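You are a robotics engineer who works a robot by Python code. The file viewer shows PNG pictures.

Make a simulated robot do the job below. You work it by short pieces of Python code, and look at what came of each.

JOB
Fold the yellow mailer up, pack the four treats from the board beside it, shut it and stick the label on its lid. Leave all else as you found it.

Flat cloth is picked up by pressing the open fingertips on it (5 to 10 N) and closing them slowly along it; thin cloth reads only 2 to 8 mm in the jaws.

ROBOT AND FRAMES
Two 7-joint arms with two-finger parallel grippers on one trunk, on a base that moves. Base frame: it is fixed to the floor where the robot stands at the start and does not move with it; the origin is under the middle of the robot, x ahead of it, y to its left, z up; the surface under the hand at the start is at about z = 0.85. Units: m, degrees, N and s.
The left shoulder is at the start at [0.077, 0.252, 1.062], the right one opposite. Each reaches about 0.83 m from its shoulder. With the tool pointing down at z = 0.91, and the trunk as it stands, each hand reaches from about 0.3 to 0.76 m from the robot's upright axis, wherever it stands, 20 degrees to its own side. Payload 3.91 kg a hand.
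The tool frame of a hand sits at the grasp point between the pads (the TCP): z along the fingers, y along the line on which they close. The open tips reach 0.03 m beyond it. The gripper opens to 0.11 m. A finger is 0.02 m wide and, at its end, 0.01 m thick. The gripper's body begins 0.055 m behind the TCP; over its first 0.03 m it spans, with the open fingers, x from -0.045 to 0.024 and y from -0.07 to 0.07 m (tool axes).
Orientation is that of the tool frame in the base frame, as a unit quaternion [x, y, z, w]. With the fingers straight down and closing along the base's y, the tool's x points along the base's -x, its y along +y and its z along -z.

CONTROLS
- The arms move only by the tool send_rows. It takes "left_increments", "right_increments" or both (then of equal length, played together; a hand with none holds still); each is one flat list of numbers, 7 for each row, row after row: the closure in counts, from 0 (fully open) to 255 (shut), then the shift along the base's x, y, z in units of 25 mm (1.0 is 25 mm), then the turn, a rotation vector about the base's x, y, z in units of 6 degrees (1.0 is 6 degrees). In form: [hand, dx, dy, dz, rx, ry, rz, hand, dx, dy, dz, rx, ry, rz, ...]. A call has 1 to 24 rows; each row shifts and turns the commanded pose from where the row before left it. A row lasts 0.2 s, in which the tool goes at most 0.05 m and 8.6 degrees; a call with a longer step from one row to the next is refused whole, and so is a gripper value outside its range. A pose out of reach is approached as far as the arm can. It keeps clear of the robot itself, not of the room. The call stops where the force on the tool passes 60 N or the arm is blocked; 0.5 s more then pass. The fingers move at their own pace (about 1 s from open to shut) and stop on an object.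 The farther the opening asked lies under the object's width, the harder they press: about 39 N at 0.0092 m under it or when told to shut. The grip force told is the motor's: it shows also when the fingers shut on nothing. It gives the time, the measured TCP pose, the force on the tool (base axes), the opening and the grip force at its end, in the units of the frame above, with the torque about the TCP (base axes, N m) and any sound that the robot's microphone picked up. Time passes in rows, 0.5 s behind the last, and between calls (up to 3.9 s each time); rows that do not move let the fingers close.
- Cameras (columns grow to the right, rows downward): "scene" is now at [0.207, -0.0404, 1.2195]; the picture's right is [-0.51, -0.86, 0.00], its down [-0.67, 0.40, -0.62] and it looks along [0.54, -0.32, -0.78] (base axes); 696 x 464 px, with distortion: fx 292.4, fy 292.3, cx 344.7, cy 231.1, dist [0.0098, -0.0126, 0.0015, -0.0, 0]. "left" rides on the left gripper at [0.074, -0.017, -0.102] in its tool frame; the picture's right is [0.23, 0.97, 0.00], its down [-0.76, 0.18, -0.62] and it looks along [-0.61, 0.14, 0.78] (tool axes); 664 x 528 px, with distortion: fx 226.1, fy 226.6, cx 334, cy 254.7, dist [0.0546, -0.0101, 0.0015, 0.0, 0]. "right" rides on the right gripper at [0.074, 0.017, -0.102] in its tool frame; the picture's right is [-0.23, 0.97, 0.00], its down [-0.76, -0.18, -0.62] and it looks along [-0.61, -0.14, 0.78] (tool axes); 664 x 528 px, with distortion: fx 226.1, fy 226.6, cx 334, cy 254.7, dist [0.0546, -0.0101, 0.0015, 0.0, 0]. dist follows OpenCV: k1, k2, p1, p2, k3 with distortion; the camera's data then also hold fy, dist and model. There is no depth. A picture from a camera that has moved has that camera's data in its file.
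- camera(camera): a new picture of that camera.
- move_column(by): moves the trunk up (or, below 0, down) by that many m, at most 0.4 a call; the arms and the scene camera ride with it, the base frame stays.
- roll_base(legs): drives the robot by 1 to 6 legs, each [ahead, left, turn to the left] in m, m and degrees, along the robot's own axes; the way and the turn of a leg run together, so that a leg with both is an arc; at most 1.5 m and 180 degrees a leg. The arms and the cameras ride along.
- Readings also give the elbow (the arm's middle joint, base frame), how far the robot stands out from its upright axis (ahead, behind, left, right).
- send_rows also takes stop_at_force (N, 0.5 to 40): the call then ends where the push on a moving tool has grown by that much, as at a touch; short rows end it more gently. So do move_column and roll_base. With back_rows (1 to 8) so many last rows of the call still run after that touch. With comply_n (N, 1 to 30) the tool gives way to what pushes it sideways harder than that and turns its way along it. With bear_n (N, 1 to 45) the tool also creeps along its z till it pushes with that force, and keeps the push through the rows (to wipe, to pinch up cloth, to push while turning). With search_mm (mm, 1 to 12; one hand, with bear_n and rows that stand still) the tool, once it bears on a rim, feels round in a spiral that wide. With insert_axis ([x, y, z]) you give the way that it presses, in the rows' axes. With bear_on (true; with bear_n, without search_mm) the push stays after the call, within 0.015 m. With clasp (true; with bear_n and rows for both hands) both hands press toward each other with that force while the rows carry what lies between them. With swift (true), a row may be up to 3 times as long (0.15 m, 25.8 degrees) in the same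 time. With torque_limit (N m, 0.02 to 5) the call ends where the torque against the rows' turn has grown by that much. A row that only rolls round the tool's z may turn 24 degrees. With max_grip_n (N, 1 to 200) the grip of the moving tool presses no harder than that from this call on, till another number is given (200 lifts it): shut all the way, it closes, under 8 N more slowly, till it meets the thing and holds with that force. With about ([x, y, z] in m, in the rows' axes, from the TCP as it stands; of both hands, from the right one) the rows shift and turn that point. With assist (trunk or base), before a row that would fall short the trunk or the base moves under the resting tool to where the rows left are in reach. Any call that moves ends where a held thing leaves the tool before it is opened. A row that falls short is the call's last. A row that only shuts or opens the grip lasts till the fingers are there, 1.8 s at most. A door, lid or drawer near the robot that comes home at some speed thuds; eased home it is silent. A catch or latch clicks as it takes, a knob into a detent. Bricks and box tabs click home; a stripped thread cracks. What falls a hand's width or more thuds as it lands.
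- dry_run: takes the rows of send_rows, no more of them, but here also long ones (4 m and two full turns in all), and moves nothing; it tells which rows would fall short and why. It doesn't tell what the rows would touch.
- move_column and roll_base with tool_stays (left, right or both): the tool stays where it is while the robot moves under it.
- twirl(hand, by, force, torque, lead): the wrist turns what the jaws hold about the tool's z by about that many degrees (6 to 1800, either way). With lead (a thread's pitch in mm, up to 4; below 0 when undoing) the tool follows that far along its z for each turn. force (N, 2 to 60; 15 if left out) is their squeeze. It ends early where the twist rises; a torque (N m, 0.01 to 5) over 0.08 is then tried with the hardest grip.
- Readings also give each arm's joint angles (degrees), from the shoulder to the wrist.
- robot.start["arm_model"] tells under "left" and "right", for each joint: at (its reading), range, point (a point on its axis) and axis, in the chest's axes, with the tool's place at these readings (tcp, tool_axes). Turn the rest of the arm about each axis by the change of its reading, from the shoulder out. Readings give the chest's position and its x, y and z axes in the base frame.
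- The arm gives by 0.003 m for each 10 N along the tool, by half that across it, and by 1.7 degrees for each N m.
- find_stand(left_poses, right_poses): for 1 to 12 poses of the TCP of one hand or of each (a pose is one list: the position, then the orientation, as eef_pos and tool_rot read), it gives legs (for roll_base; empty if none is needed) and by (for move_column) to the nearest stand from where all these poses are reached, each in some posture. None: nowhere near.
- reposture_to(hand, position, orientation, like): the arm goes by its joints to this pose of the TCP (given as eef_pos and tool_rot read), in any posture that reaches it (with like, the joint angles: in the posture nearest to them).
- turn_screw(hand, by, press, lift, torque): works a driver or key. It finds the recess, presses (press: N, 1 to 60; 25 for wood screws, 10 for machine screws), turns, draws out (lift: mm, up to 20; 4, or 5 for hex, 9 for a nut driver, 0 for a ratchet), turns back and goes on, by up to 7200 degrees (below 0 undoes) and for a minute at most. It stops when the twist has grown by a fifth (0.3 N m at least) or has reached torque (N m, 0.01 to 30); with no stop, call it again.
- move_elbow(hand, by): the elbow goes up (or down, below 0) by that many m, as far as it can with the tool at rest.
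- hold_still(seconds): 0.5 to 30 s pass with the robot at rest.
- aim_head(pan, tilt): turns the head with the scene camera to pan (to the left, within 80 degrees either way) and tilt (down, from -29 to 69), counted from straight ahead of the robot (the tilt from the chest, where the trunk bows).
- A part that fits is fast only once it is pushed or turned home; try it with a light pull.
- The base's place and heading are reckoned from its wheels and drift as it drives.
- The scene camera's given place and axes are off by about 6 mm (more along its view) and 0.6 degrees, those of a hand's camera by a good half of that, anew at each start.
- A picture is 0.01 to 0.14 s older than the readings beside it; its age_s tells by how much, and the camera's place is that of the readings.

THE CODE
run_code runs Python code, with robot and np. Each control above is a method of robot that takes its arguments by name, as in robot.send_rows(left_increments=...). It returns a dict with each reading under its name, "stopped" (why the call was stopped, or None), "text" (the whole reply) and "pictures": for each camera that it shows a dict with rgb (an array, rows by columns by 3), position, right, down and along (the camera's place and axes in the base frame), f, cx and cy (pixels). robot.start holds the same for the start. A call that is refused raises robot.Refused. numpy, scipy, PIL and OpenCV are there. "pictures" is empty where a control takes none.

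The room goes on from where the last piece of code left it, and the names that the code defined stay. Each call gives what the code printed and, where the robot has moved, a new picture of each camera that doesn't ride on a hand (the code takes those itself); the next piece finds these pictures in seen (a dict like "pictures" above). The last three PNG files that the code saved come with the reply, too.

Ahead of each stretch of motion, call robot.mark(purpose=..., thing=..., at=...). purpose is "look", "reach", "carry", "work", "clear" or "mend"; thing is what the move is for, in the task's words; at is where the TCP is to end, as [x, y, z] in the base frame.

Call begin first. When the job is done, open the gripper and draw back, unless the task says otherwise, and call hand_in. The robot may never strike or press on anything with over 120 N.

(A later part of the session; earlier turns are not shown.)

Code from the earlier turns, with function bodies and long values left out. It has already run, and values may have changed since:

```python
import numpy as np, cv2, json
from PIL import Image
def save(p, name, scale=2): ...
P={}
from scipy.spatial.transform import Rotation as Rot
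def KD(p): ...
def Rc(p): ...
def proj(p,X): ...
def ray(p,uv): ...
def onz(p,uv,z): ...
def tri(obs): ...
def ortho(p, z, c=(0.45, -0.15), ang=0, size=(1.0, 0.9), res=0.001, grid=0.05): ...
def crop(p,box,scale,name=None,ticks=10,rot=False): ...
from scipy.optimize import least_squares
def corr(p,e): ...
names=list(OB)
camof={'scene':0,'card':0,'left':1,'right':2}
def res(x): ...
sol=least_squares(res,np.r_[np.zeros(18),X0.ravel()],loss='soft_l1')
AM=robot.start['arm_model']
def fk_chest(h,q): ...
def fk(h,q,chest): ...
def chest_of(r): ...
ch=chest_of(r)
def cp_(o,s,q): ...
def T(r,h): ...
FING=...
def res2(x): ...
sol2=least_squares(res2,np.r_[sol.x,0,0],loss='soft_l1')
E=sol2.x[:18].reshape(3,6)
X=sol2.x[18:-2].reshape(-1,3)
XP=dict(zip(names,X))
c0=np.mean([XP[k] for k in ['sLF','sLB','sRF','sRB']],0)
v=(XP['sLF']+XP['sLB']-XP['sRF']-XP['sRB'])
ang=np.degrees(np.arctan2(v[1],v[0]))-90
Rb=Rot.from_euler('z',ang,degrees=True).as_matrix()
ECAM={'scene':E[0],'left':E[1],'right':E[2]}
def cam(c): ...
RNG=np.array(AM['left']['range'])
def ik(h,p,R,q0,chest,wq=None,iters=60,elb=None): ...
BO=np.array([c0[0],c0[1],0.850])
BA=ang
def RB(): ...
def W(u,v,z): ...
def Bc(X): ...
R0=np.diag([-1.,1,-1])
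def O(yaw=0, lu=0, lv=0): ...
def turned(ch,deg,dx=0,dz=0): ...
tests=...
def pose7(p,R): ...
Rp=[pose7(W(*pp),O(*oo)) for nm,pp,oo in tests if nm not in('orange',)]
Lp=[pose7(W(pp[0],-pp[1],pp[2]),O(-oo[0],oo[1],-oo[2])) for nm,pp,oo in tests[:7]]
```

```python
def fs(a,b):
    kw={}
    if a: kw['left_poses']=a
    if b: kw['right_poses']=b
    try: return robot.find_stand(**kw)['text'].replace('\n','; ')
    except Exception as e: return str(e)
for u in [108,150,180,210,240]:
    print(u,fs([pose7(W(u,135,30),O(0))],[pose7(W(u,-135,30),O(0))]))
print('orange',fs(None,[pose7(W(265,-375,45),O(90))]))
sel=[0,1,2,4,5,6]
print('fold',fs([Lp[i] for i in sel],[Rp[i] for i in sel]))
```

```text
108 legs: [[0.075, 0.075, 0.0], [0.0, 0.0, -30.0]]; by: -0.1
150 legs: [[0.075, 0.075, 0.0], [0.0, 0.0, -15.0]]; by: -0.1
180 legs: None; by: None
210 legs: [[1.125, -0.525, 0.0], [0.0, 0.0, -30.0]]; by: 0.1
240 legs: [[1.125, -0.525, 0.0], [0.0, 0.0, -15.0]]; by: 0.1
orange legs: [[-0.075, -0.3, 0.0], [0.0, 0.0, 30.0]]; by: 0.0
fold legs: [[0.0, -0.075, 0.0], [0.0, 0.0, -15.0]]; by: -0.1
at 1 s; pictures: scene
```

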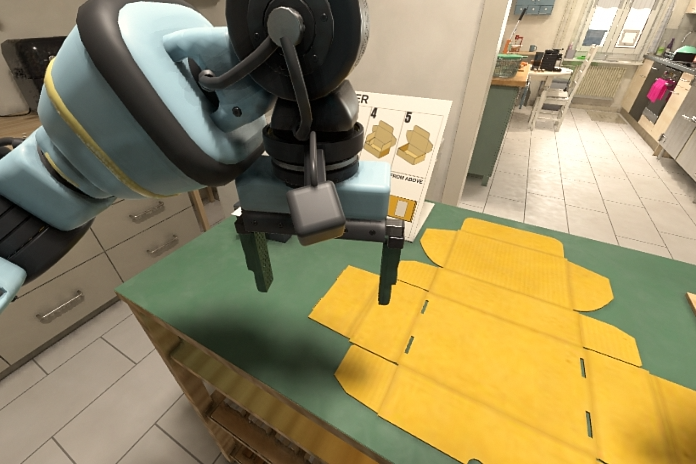

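```python
robot.mark(purpose='reach', thing='yellow mailer', at=[0.456,-0.100,1.0515])
r=robot.roll_base(legs=[[0.035,0.0,-20.7]])
print(r['text'])
r=robot.aim_head(pan=0,tilt=50)
print(r['head pan, tilt'])
P['s1']=cam('scene'); save(P['s1'],'s1.png')
P['l1']=cam('left'); P['r1']=cam('right')
Image.fromarray(np.hstack([P['l1']['rgb'],P['r1']['rgb']])).save('h.png')
```

```text
time_s: 2.8
left_eef_pos: [0.4552, -0.1031, 1.0504]
left_tool_rot: [0.18, 0.984, 0.001, 0.0]
left_ft_force: [-0.1, -0.6, 0.4]
left_ft_torque: [0.0, 0.0, 0.01]
left_grip_width: 0.1099
left_grasp_force: 0.0
left_joint angles: [127.5, 18.7, -64.1, 104.6, -77.2, 115.2, -90.2]
left_elbow: [0.5226, 0.1657, 1.105]
right_eef_pos: [0.2722, -0.4556, 1.0918]
right_tool_rot: [0.18, 0.984, 0.0, 0.001]
right_ft_force: [0.0, -0.3, -0.3]
right_ft_torque: [0.03, 0.01, 0.0]
right_grip_width: 0.1098
right_grasp_force: 0.0
right_joint angles: [23.6, 124.4, 32.3, 117.4, 129.6, -90.8, 40.3]
right_elbow: [-0.025, -0.5358, 1.2561]
trunk travel left (down, up): [-0.325, 0.189]
robot x, y, heading: [0.0312, -0.0032, -20.7]
stands out: [0.486, 0.311, 0.401, 0.599]
chest position: [0.0909, -0.0282, 1.073]
chest axes: [[0.7911, -0.2981, -0.5341], [0.3529, 0.9357, 0.0005], [0.4996, -0.1889, 0.8454]]
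head pan, tilt: [8.1, 35.0]
[0.0, 49.9]
at 4 s; pictures: scene, s1.png, h.png
```

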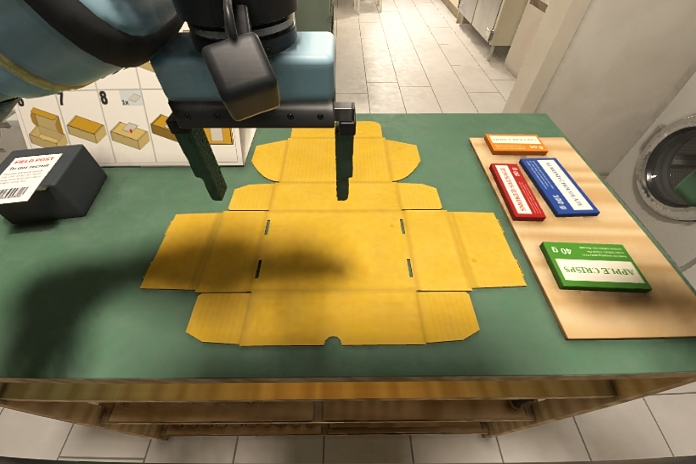

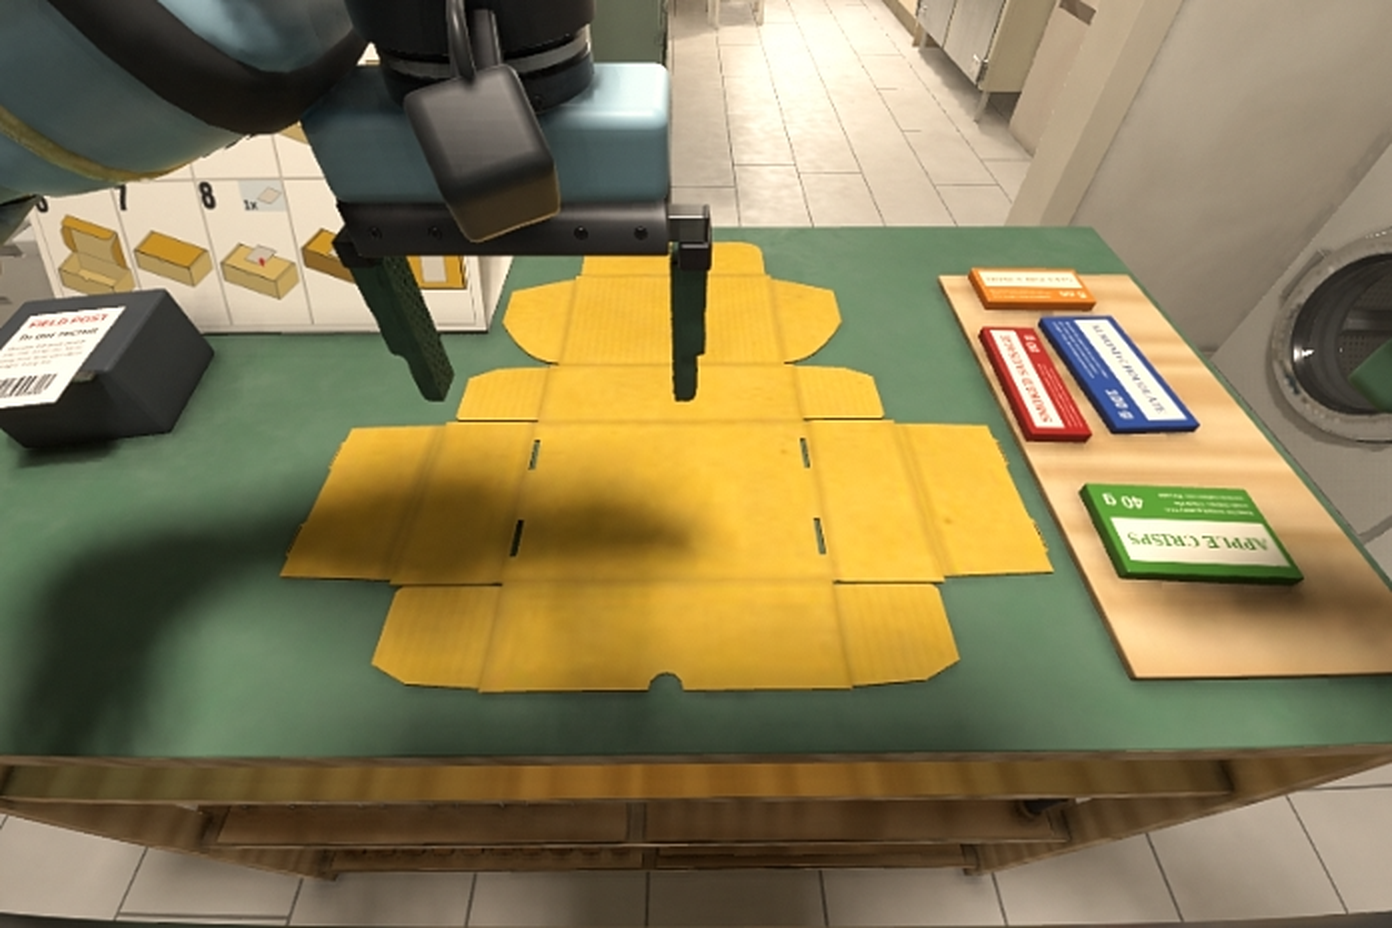

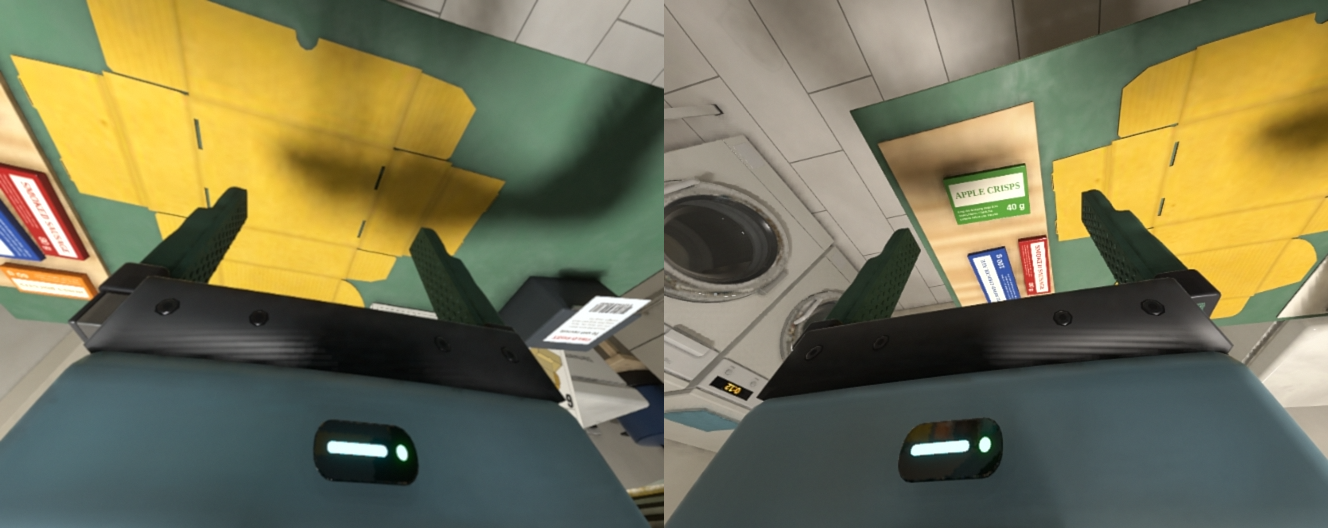

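```python
Image.fromarray(ortho(P['s1'],0.851,c=BO[:2],ang=BA,size=(0.6,0.42),res=0.0004)).save('o1.png')
Image.fromarray(ortho(P['l1'],0.851,c=BO[:2],ang=BA,size=(0.6,0.42),res=0.0004)).save('o2.png')
def profile(p,z,A,B,wid,n=200):
    A=np.array(A,float);B=np.array(B,float);t=np.linspace(0,1,n);out=0
    for w in wid:
        Q=A+np.outer(t,B-A)+np.array(w)
        uv=proj(p,np.array([W(q[0],q[1],z) for q in Q])).astype(np.float32)
        out=out+cv2.remap(p['rgb'].astype(np.float32),uv[:,:1],uv[:,1:],cv2.INTER_CUBIC)[:,0]
    return t,out/len(wid)
from scipy.ndimage import gaussian_filter1d
from scipy.signal import find_peaks
for nm in ['s1','l1']:
  for lab,A,B,wid,ax in [('side',(0,-290),(0,290),[(w,0) for w in range(-20,21,2)],1),('earF',(-115,-200),(-115,200),[(w,0) for w in range(-20,21,2)],1),('mid',(-170,-50),(390,-50),[(0,w) for w in range(-20,21,2)],0),('lid',(240,-190),(240,190),[(w,0) for w in range(-20,21,2)],1)]:
    t,o=profile(P[nm],1,A,B,wid,n=int(abs(B[ax]-A[ax])*2)+1); s=A[ax]+t*(B[ax]-A[ax])
    g=gaussian_filter1d(o[:,1],2)-gaussian_filter1d(o[:,1],14)
    pk,_=find_peaks(-g,height=2.0); y=(o[:,0]-o[:,2]); e=np.abs(np.gradient(gaussian_filter1d(y,1.5))); ek,_=find_peaks(e,height=6)
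    print(nm,lab,'creases',[x for x in s[pk] if y[np.argmin(abs(s-x))]>80],'edges',s[ek])
```

```text
s1 side creases [np.float64(-198.0), np.float64(-191.0), np.float64(-116.0), np.float64(120.49999999999994), np.float64(196.0), np.float64(202.0)] edges [-271.  276.]
s1 earF creases [np.float64(-113.0), np.float64(19.0), np.float64(63.5), np.float64(117.0)] edges [-186.   189.5]
s1 mid creases [np.float64(-77.0), np.float64(76.5), np.float64(151.0), np.float64(300.5), np.float64(314.99999999999994), np.float64(354.5)] edges [-152.5]
s1 lid creases [np.float64(-103.0), np.float64(110.0)] edges [-169.5  -31.     5.5  177. ]
l1 side creases [np.float64(-198.0), np.float64(-191.0), np.float64(-116.0), np.float64(-66.0), np.float64(-60.0), np.float64(118.0)] edges [-271.   271.5]
l1 earF creases [np.float64(-113.5), np.float64(69.0), np.float64(114.5), np.float64(152.0)] edges [-186.   186.5]
l1 mid creases [np.float64(-76.5), np.float64(16.0), np.float64(56.0), np.float64(75.0), np.float64(149.0)] edges [-151.5  216.5]
l1 lid creases [] edges []
at 4 s; pictures: o1.png, o2.png
```

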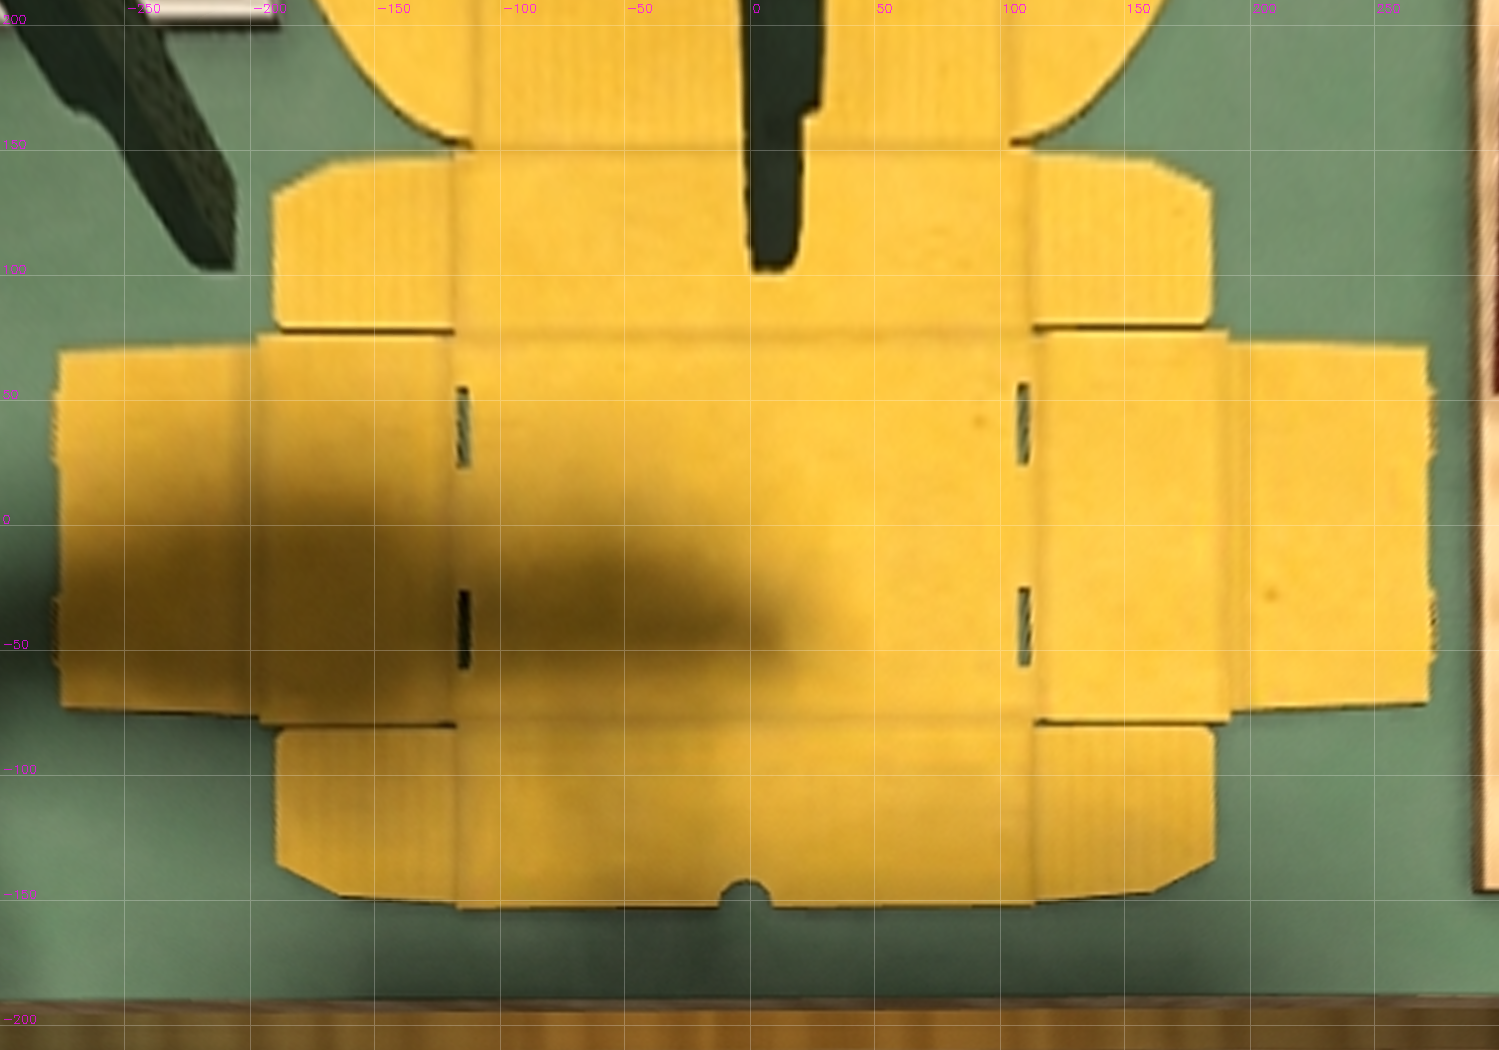

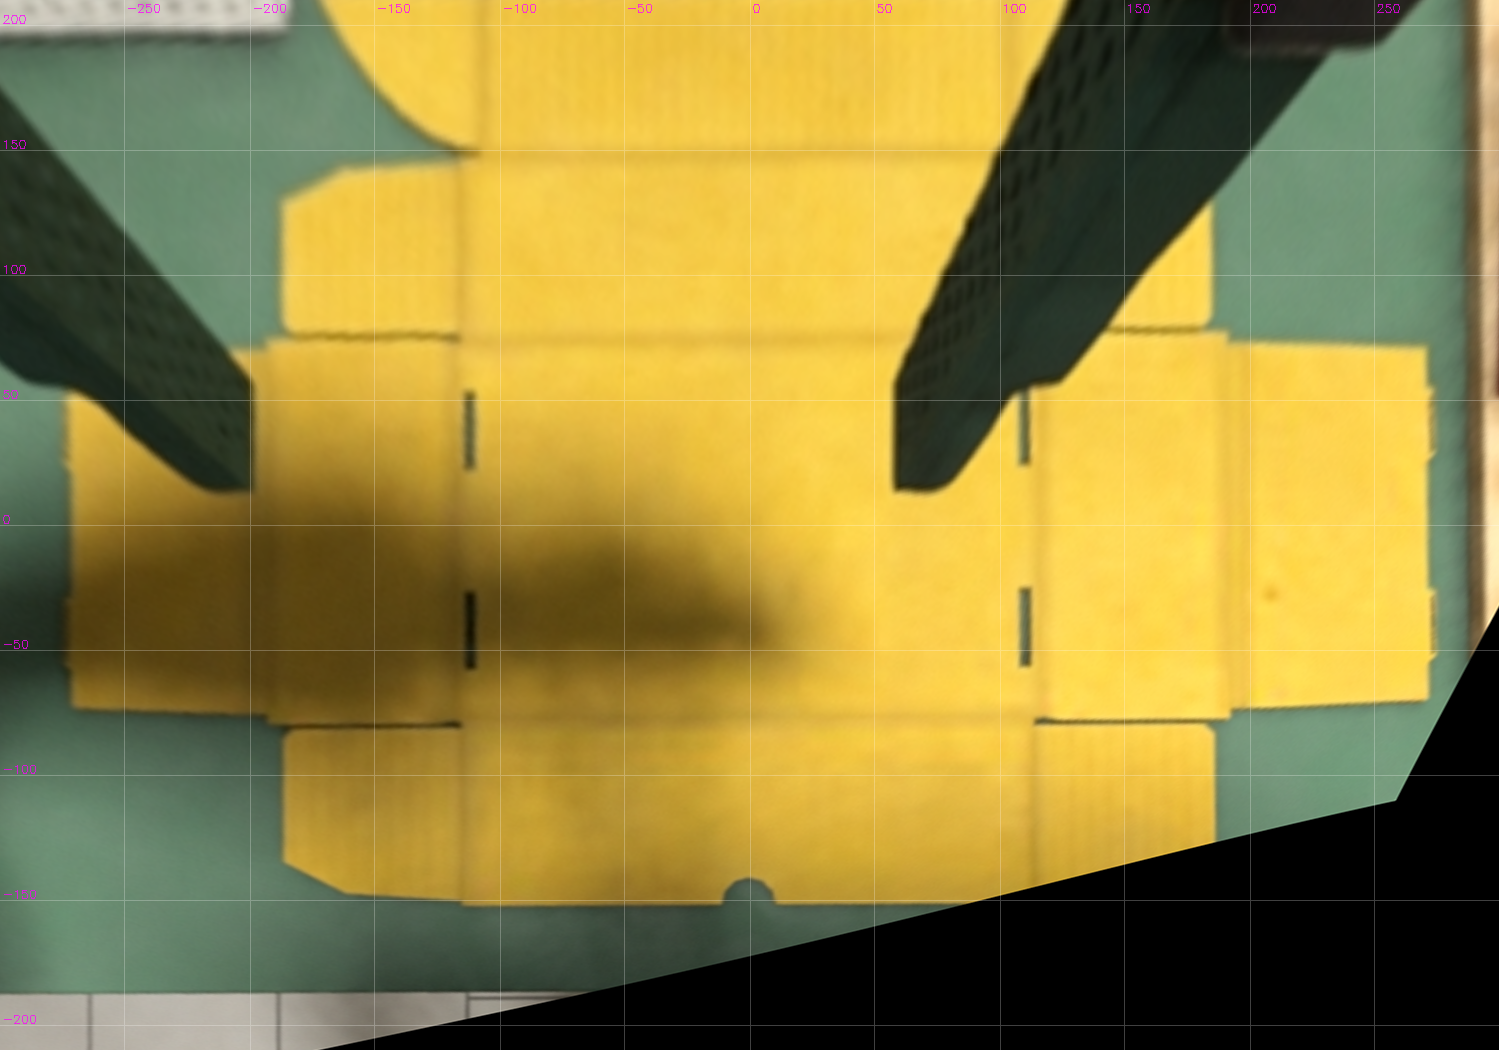

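```python
from scipy.spatial.transform import Slerp
BO=W(-0.5,1.3,0); BA=BA+0.2
ST={'r':r}
GR={'left':0,'right':0}
def cnt(w): return float(np.clip(round(255*(1-w/110.)),0,255))
def cur(h): return T(ST['r'],h)
def show(r=None):
    r=r or ST['r']
    print('t',r['time_s'],'stopped:',r.get('stopped'))
    for h in ['left','right']:
        p,R=T(r,h); Rb_=RB().T@R
        z=-Rb_[:,2]
        print(' ',h,'uvz',np.round(Bc(p),1),'yaw %.1f lu %.1f lv %.1f'%(np.degrees(np.arctan2(-Rb_[0,1],Rb_[1,1])),np.degrees(np.arctan2(z[0],z[2])),np.degrees(np.arctan2(z[1],z[2]))),'F',np.round(np.array(r[h+'_ft_force'])@RB(),1),'T',np.round(np.array(r[h+'_ft_torque'])@RB(),2),'w %.1f g %.1f'%(r[h+'_grip_width']*1000,r[h+'_grasp_force']),'q',np.round(r[h+'_joint angles']).astype(int).tolist())
    known=('time_s','left_','right_','trunk travel','robot x','stands out','chest ','head pan')
    for l in r['text'].split('\n'):
        if not l.startswith(known): print('  >',l)
def rows_of(h,path,start=None):
    p,R=start or cur(h); out=[]
    for q,Q,g in path:
        out+= [float(g)]+[float(x) for x in (q-p)/0.025]+[float(x) for x in np.degrees(Rot.from_matrix(Q@R.T).as_rotvec())/6]
        p,R=q,Q
    return out
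def spline(h,wps,n=None,vmax=35,wmax=7.5,start=None,g=None,smooth=True):
    # wps: list of (pos,R[,grip]); corner-rounded path with eased speed
    p,R=start or cur(h)
    Ps=np.array([p]+[w[0] for w in wps]); Rs=Rot.from_matrix([R]+[w[1] for w in wps])
    gs=[GR[h] if g is None else g]
    for w in wps: gs.append(w[2] if len(w)>2 else gs[-1])
    d=np.array([max(np.linalg.norm(Ps[i+1]-Ps[i])*1000/vmax,np.degrees((Rs[i+1]*Rs[i].inv()).magnitude())/wmax,1e-3) for i in range(len(wps))])
    s=np.r_[0,np.cumsum(d)]
    if n is None: n=int(np.ceil(s[-1]*(1.15 if smooth else 1)+(1 if smooth else 0)))
    wgt=np.ones(n)
    if smooth and n>=4: wgt[0]=0.55; wgt[-1]=0.4; wgt[-2]=0.8
    t=np.cumsum(wgt)/wgt.sum()*s[-1]; t=np.minimum(t,s[-1])
    sl=Slerp(s,Rs)
    return [(np.array([np.interp(x,s,Ps[:,k]) for k in range(3)]),sl(x).as_matrix(),gs[min(len(wps),np.searchsorted(s,x-1e-9))]) for x in t]
def still(path,n=1,g=None): return path+[(path[-1][0],path[-1][1],path[-1][2] if g is None else g)]*n
def here(h,n=1,g=None): p,R=cur(h); return [(p,R,GR[h] if g is None else g)]*n
def send(L=None,R=None,dry=False,quiet=False,startL=None,startR=None,**kw):
    n=max(len(L or []),len(R or []))
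    if L: L=still(L,n-len(L))
    if R: R=still(R,n-len(R))
    a={}
    if L: a['left_increments']=rows_of('left',L,startL)
    if R: a['right_increments']=rows_of('right',R,startR)
    if dry:
        d=robot.dry_run(**a); print('dry',n,'rows:',d['text']); return d
    assert n<=24,n
    r=robot.send_rows(**a,**kw); ST['r']=r
    if L: GR['left']=L[-1][2]
    if R: GR['right']=R[-1][2]
    if not quiet: show()
    return r
def mark(purpose,thing,p): robot.mark(purpose=purpose,thing=thing,at=[float(x) for x in np.round(p,4)])
L=spline('left',[(W(10,40,42),O(0),0)])
send(L=L,dry=True)
mark('reach','yellow mailer: hold its bottom down',W(10,40,30))
send(L=L)
P['l2']=cam('left')
L=spline('left',[(W(10,40,24),O(0),0)],n=9,smooth=False)
send(L=L,stop_at_force=4)
```

```text
dry 7 rows: every row is in reach
t 5.7 stopped: None
  left uvz [ 9.6 39.7 39.2] yaw 0.0 lu 0.2 lv -0.1 F [-0.2  0.5 -0.3] T [ 0.    0.05 -0.02] w 109.9 g 0.1 q [123, 20, -89, 97, -89, 92, -103]
  right uvz [-111.1 -345.5  242.5] yaw -0.4 lu -0.1 lv -0.0 F [-0.2 -1.  -0.5] T [0.   0.02 0.01] w 109.8 g 0.0 q [23, 124, 32, 118, 130, -91, 40]
  > left joints allow a turn about the tool's z of: [60.0, -270.0]
t 7.7 stopped: stopped in row 8 (left hand): the force on the tool changed by as much as was asked; the commanded pose now lies on the row's line, as far along as the tool got
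  left uvz [11.  40.6 32.8] yaw 0.0 lu 0.1 lv 0.0 F [-0.3 -0.1  0.6] T [-0.02 -0.04  0.  ] w 109.9 g 0.1 q [122, 21, -89, 96, -89, 91, -104]
  right uvz [-111.2 -345.5  242.4] yaw -0.4 lu -0.1 lv -0.0 F [-0.2 -0.1  0.5] T [ 0.02 -0.    0.01] w 109.8 g 0.0 q [23, 124, 32, 118, 130, -91, 40]
  > left joints allow a turn about the tool's z of: [60.0, -270.0]
  > stopped in row 8 (left hand): the force on the tool changed by as much as was asked; the commanded pose now lies on the row's line, as far along as the tool got
at 8 s; pictures: scene
```

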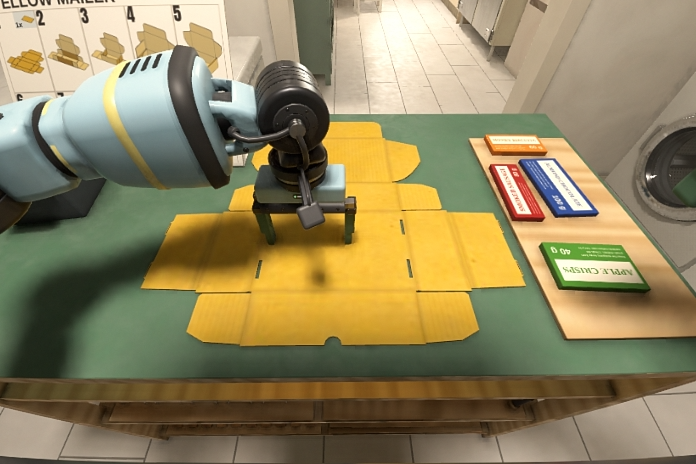

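```python
P['s2']=cam('scene')
a=crop(P['s2'],(0,0,240,110),6,ticks=0); b=crop(P['s1'],(0,70,240,230),6,ticks=0)
Image.fromarray(np.vstack([a,b])).save('c1.png')
ch=chest_of(ST['r'])
q0=np.array(ST['r']['right_joint angles'])
tp,tR=W(-117,-97,90),O(90,-3,0)
q1,ep,er,P_=ik('right',tp,tR,[126,27,-93,116,92,-88,-1],ch); print(np.round(q1),ep,er)
for t in np.linspace(0,1,11):
    p,R,P_,_=fk('right',q0+t*(q1-q0),ch); print(round(t,1),np.round(Bc(p)),np.round(RB().T@R[:,2],2),'wrist',np.round(Bc(P_[5])),'elbow',np.round(Bc(P_[3])))
d=send(R=spline('right',[(tp,tR,0)]),dry=True)
```

```text
[134.  31. -89. 128.  99. -90.   7.] 2.2887833992611187e-16 2.910544556377663e-14
0.0 [-111. -346.  242.] [ 0.  0. -1.] wrist [-111. -346.  432.] elbow [-361. -525.  409.]
0.1 [-121. -388.  225.] [ 0.04  0.11 -0.99] wrist [-128. -408.  414.] elbow [-394. -557.  365.]
0.2 [-125. -407.  196.] [ 0.07  0.22 -0.97] wrist [-138. -449.  381.] elbow [-410. -579.  312.]
0.3 [-121. -401.  163.] [ 0.07  0.34 -0.94] wrist [-135. -465.  342.] elbow [-404. -591.  258.]
0.4 [-110. -373.  135.] [ 0.05  0.43 -0.9 ] wrist [-120. -454.  307.] elbow [-378. -592.  209.]
0.5 [ -97. -326.  117.] [ 0.    0.49 -0.87] wrist [ -98. -419.  283.] elbow [-337. -582.  174.]
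0.6 [ -89. -270.  108.] [-0.05  0.49 -0.87] wrist [ -79. -364.  273.] elbow [-285. -562.  157.]
0.7 [ -88. -211.  106.] [-0.09  0.45 -0.89] wrist [ -71. -296.  275.] elbow [-231. -533.  160.]
0.8 [ -96. -158.  104.] [-0.1   0.34 -0.93] wrist [ -77. -223.  282.] elbow [-181. -496.  183.]
0.9 [-108. -119.   99.] [-0.05  0.19 -0.98] wrist [ -97. -154.  285.] elbow [-143. -453.  223.]
1.0 [-117.  -97.   90.] [ 0.05  0.   -1.  ] wrist [-127.  -97.  280.] elbow [-120. -406.  275.]
dry 15 rows: right hand would fall short: row 14, 15 (row 14: joint 2 at its end (1 is at the shoulder); short by 0.009 m and 3.0 degrees; another posture of the arm reaches the last pose; with assist the robot looks for a place from which the rows are in reach)
at 8 s; pictures: scene, c1.png
```

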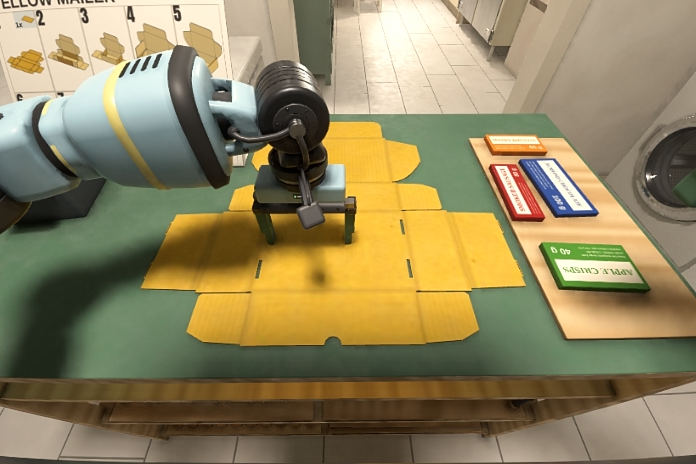

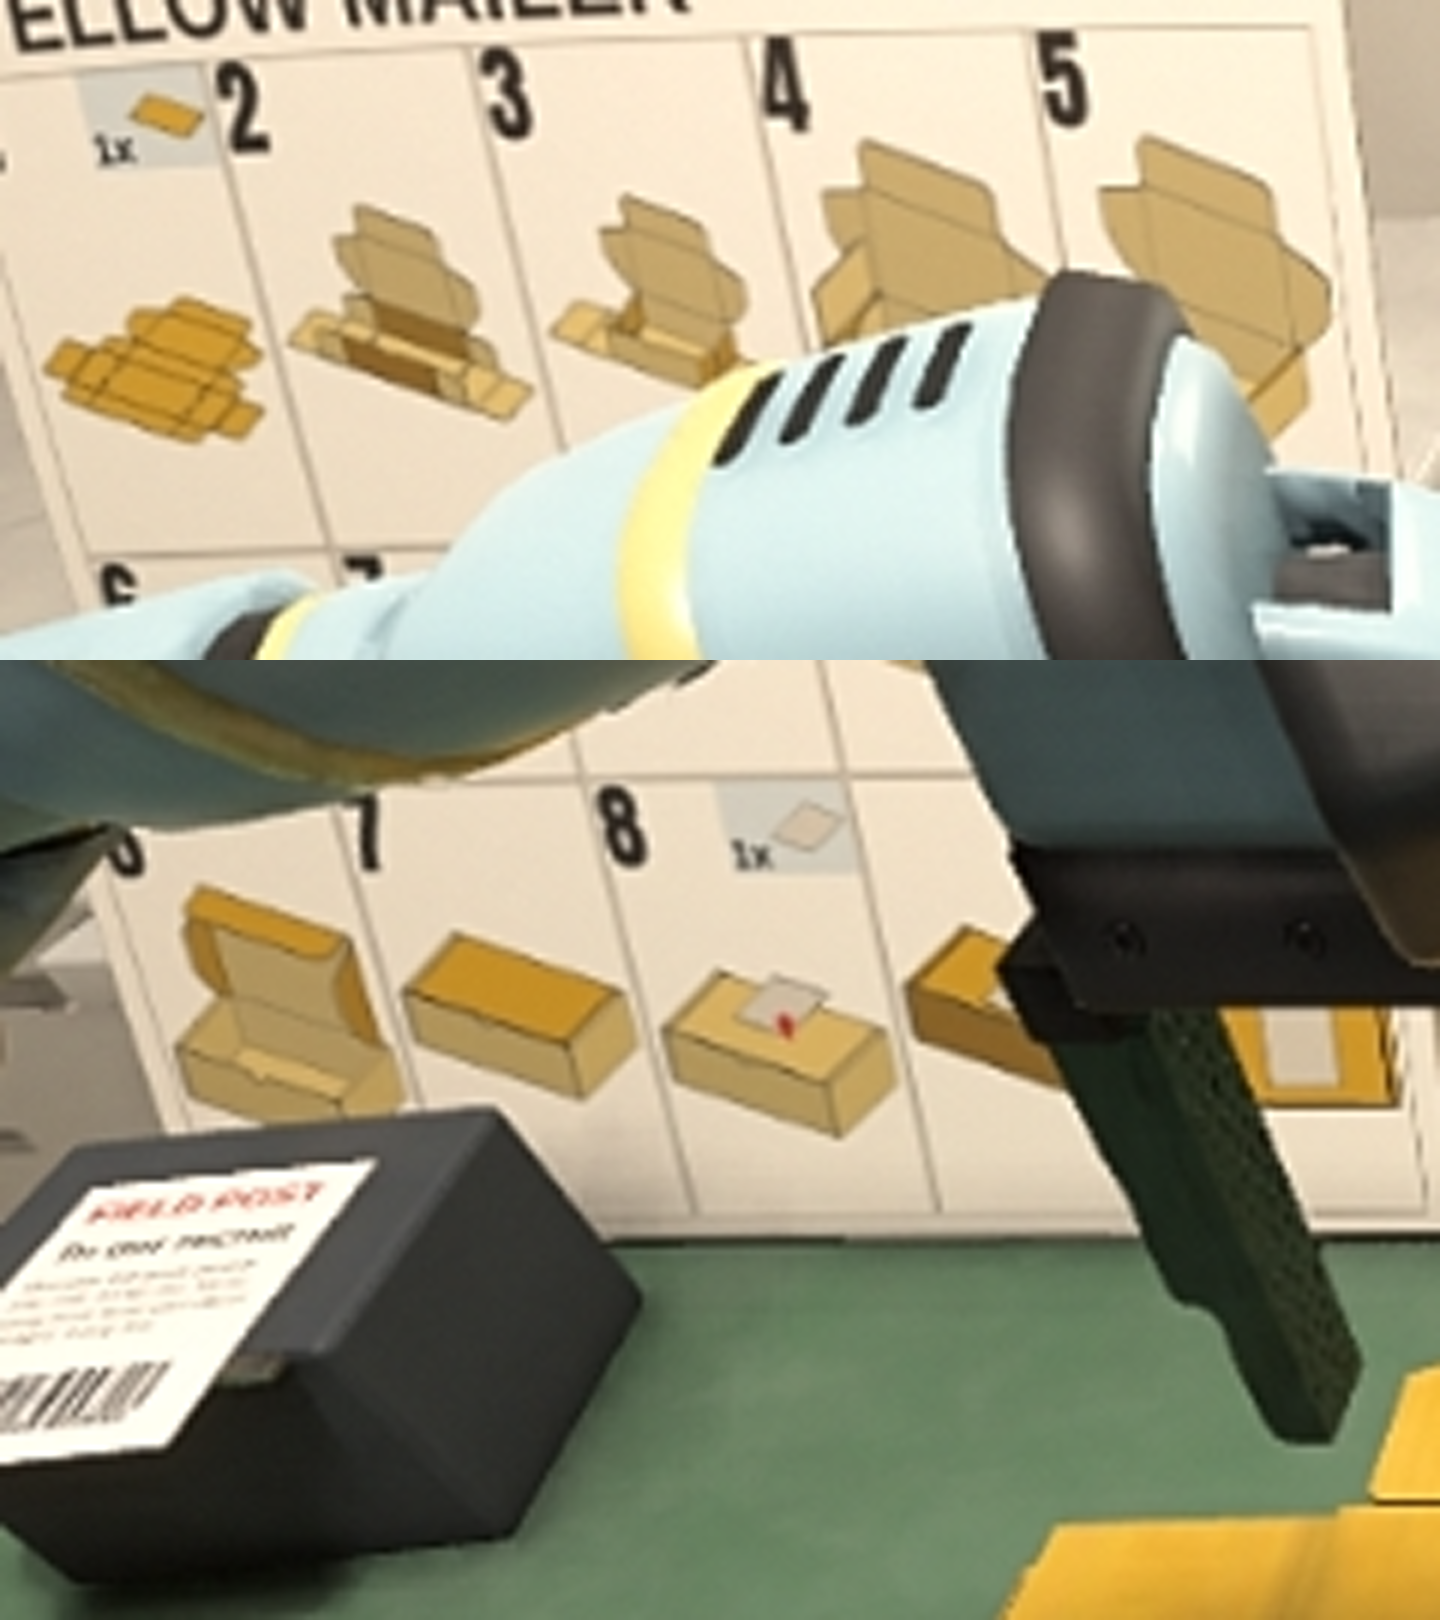

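```python
mark('reach','front wall of the mailer',W(-117,-97,30))
tp,tR=W(-117,-97,75),O(90,-3,0)
q1,ep,er,P_=ik('right',tp,tR,[126,27,-93,116,92,-88,-1],ch,wq=[127,28,-90,127,92,-88,5])
r=robot.reposture_to(hand='right',position=[float(x) for x in tp],orientation=[float(x) for x in Rot.from_matrix(tR).as_quat()],like=[float(x) for x in q1]); ST['r']=r; show()
mark('work','yellow mailer: hold its bottom down',cur('left')[0])
send(L=here('left',4),bear_n=20,bear_on=True)
P['r2']=cam('right'); save(P['r2'],'h.png')
```

```text
t 12.2 stopped: None
  left uvz [10.7 40.5 32.7] yaw 0.0 lu -0.3 lv -0.1 F [-0.5 -0.1  1.7] T [ 0.02  0.02 -0.04] w 109.9 g 0.2 q [122, 21, -89, 97, -90, 91, -104]
  right uvz [-117.   -97.2   75.2] yaw 90.0 lu -3.1 lv 0.1 F [0.4 1.  0.1] T [-0.01 -0.    0.01] w 109.8 g 0.0 q [128, 30, -86, 128, 95, -93, 8]
t 13.2 stopped: None
  left uvz [10.6 40.5 32.5] yaw 0.0 lu -0.5 lv 0.0 F [-0.4  1.6 20. ] T [ 0.12  0.11 -0.07] w 109.9 g 0.1 q [122, 21, -89, 97, -90, 91, -104]
  right uvz [-118.6  -96.    74.9] yaw 89.9 lu -3.1 lv 0.0 F [ 0.2  0.6 -0.1] T [-0.01 -0.01  0.01] w 109.8 g 0.1 q [128, 30, -86, 128, 95, -93, 8]
  > left joints allow a turn about the tool's z of: [60.0, -270.0]
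at 13 s; pictures: scene, h.png
```

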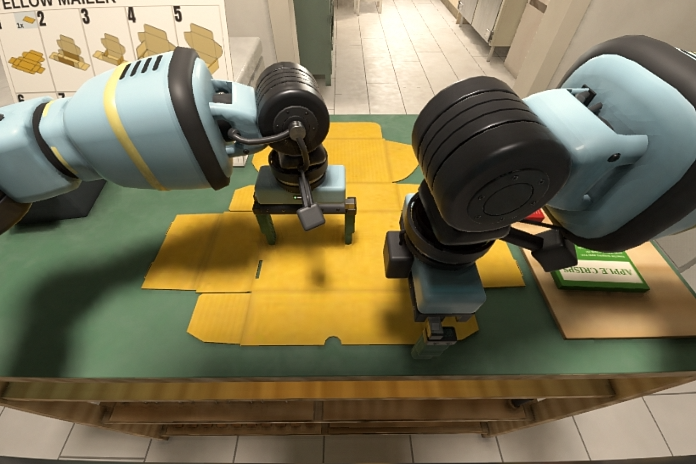

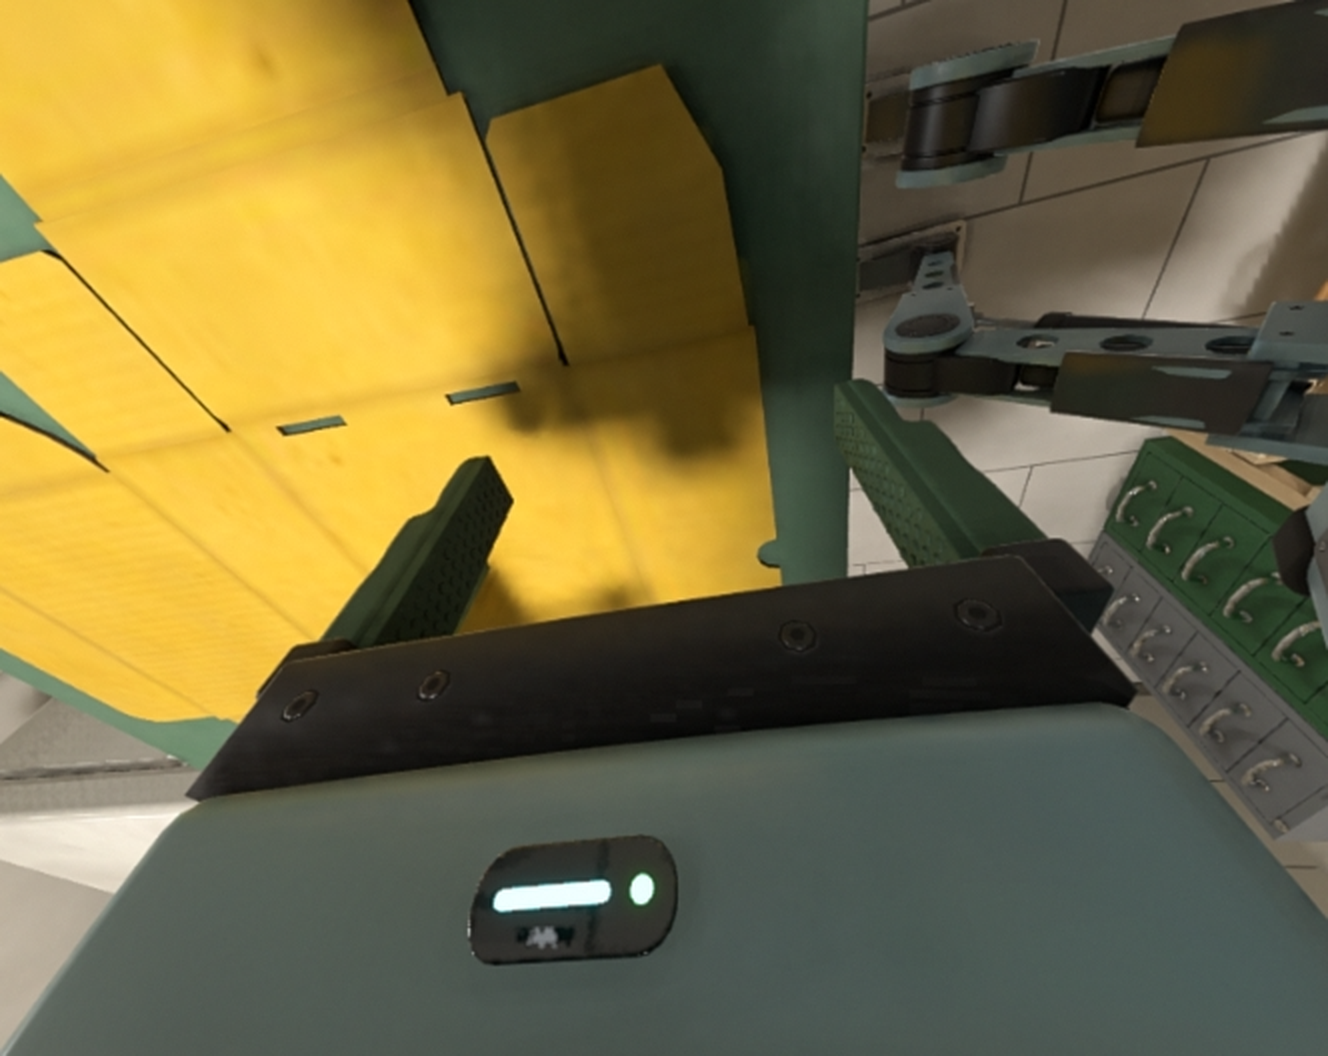

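```python
def tcp_for(tip,R,w,side,x=0): return W(*tip)-R@np.array([x,side*w/2,30])/1000.
def tip_of(h,side,r=None,x=0):
    r=r or ST['r']; p,R=T(r,h); return Bc(p+R@np.array([x/1000.,side*r[h+'_grip_width']/2,0.030]))
Rw=O(90,-3,0)
mark('reach','front wall of the mailer',tcp_for((-156,-97,1),Rw,80,1))
send(R=spline('right',[(tcp_for((-156.5,-97,8),Rw,80,1),Rw,cnt(80))],n=4))
print(tip_of('right',1))
send(R=spline('right',[(tcp_for((-156.5,-97,-4),Rw,80,1),Rw)],n=10,smooth=False),stop_at_force=2.5)
print(tip_of('right',1))
P['r3']=cam('right'); crop(P['r3'],(240,120,500,320),5,'h.png')
```

```text
t 14.9 stopped: None
  left uvz [10.6 40.5 32.5] yaw 0.0 lu -0.5 lv 0.0 F [-1.3  2.8 20.4] T [0.1  0.1  0.02] w 109.9 g 0.0 q [122, 21, -89, 97, -90, 91, -104]
  right uvz [-117.1  -97.9   40.1] yaw 90.1 lu -3.1 lv 0.1 F [-0.3  0.6  0.9] T [-0.    0.01  0.01] w 79.9 g 0.0 q [124, 31, -89, 129, 90, -91, 7]
  > right joints allow a turn about the tool's z of: [160.0, -170.0]
[-155.32114258  -97.97652047    7.95350951]
t 17.1 stopped: stopped in row 8 (right hand): the force on the tool changed by as much as was asked; the commanded pose now lies on the row's line, as far along as the tool got
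  left uvz [10.6 40.5 32.5] yaw 0.0 lu -0.5 lv 0.0 F [-1.1  3.3 20.7] T [0.13 0.06 0.  ] w 109.9 g 0.1 q [122, 21, -89, 97, -90, 91, -104]
  right uvz [-116.1  -98.4   32.3] yaw 90.1 lu -3.1 lv 0.1 F [-0.2 -0.1  0.6] T [-0.02  0.02 -0.02] w 79.8 g 0.1 q [123, 31, -90, 129, 88, -90, 8]
  > right joints allow a turn about the tool's z of: [160.0, -180.0]
  > stopped in row 8 (right hand): the force on the tool changed by as much as was asked; the commanded pose now lies on the row's line, as far along as the tool got
[-154.33704756  -98.48369719    0.15625259]
at 17 s; pictures: scene, h.png
```

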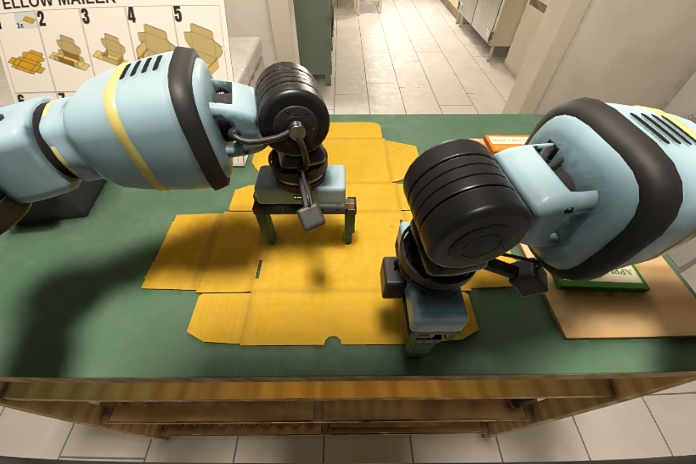

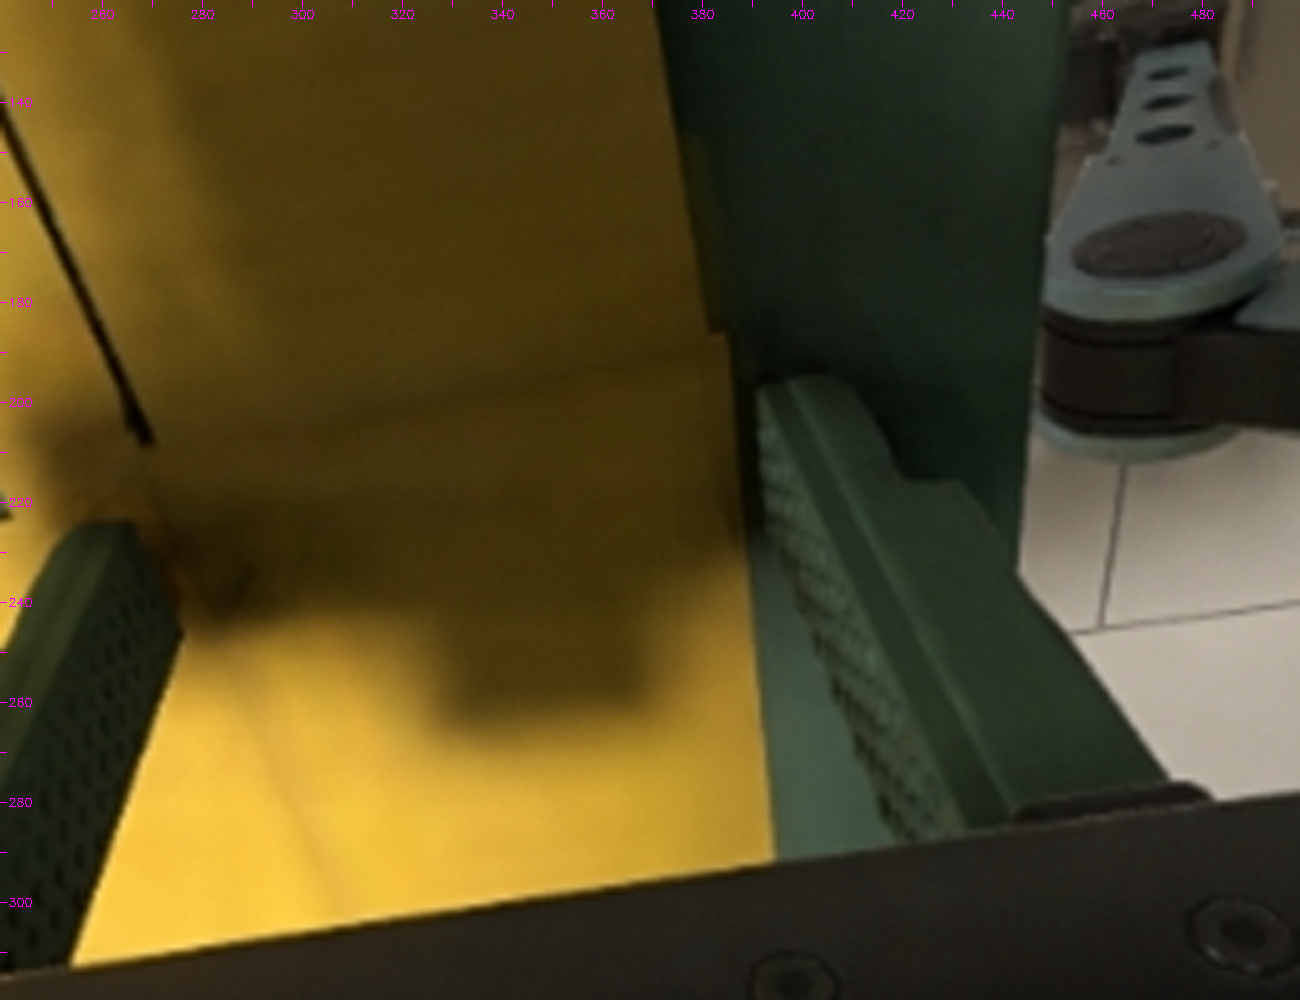

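```python
mark('work','front wall of the mailer: catch its edge',cur('right')[0])
send(R=here('right',1,255),max_grip_n=3)
print(tip_of('right',1))
P['r3']=cam('right'); crop(P['r3'],(240,120,500,320),5,'h.png')
```

```text
t 22.2 stopped: None
  left uvz [10.8 40.4 32.5] yaw 0.0 lu -0.6 lv 0.0 F [ 0.9  2.5 19.9] T [0.09 0.07 0.  ] w 109.8 g 0.0 q [122, 21, -89, 97, -90, 91, -104]
  right uvz [-119.2  -97.    33.2] yaw 90.1 lu -2.3 lv 0.2 F [-4.1 -0.5 -0.9] T [-0.01  0.11  0.03] w 68.7 g 1.8 q [123, 31, -90, 129, 89, -91, 7]
  > right joints allow a turn about the tool's z of: [160.0, -180.0]
[-152.28437769  -97.22571705    1.81847505]
at 23 s; pictures: scene, h.png
```

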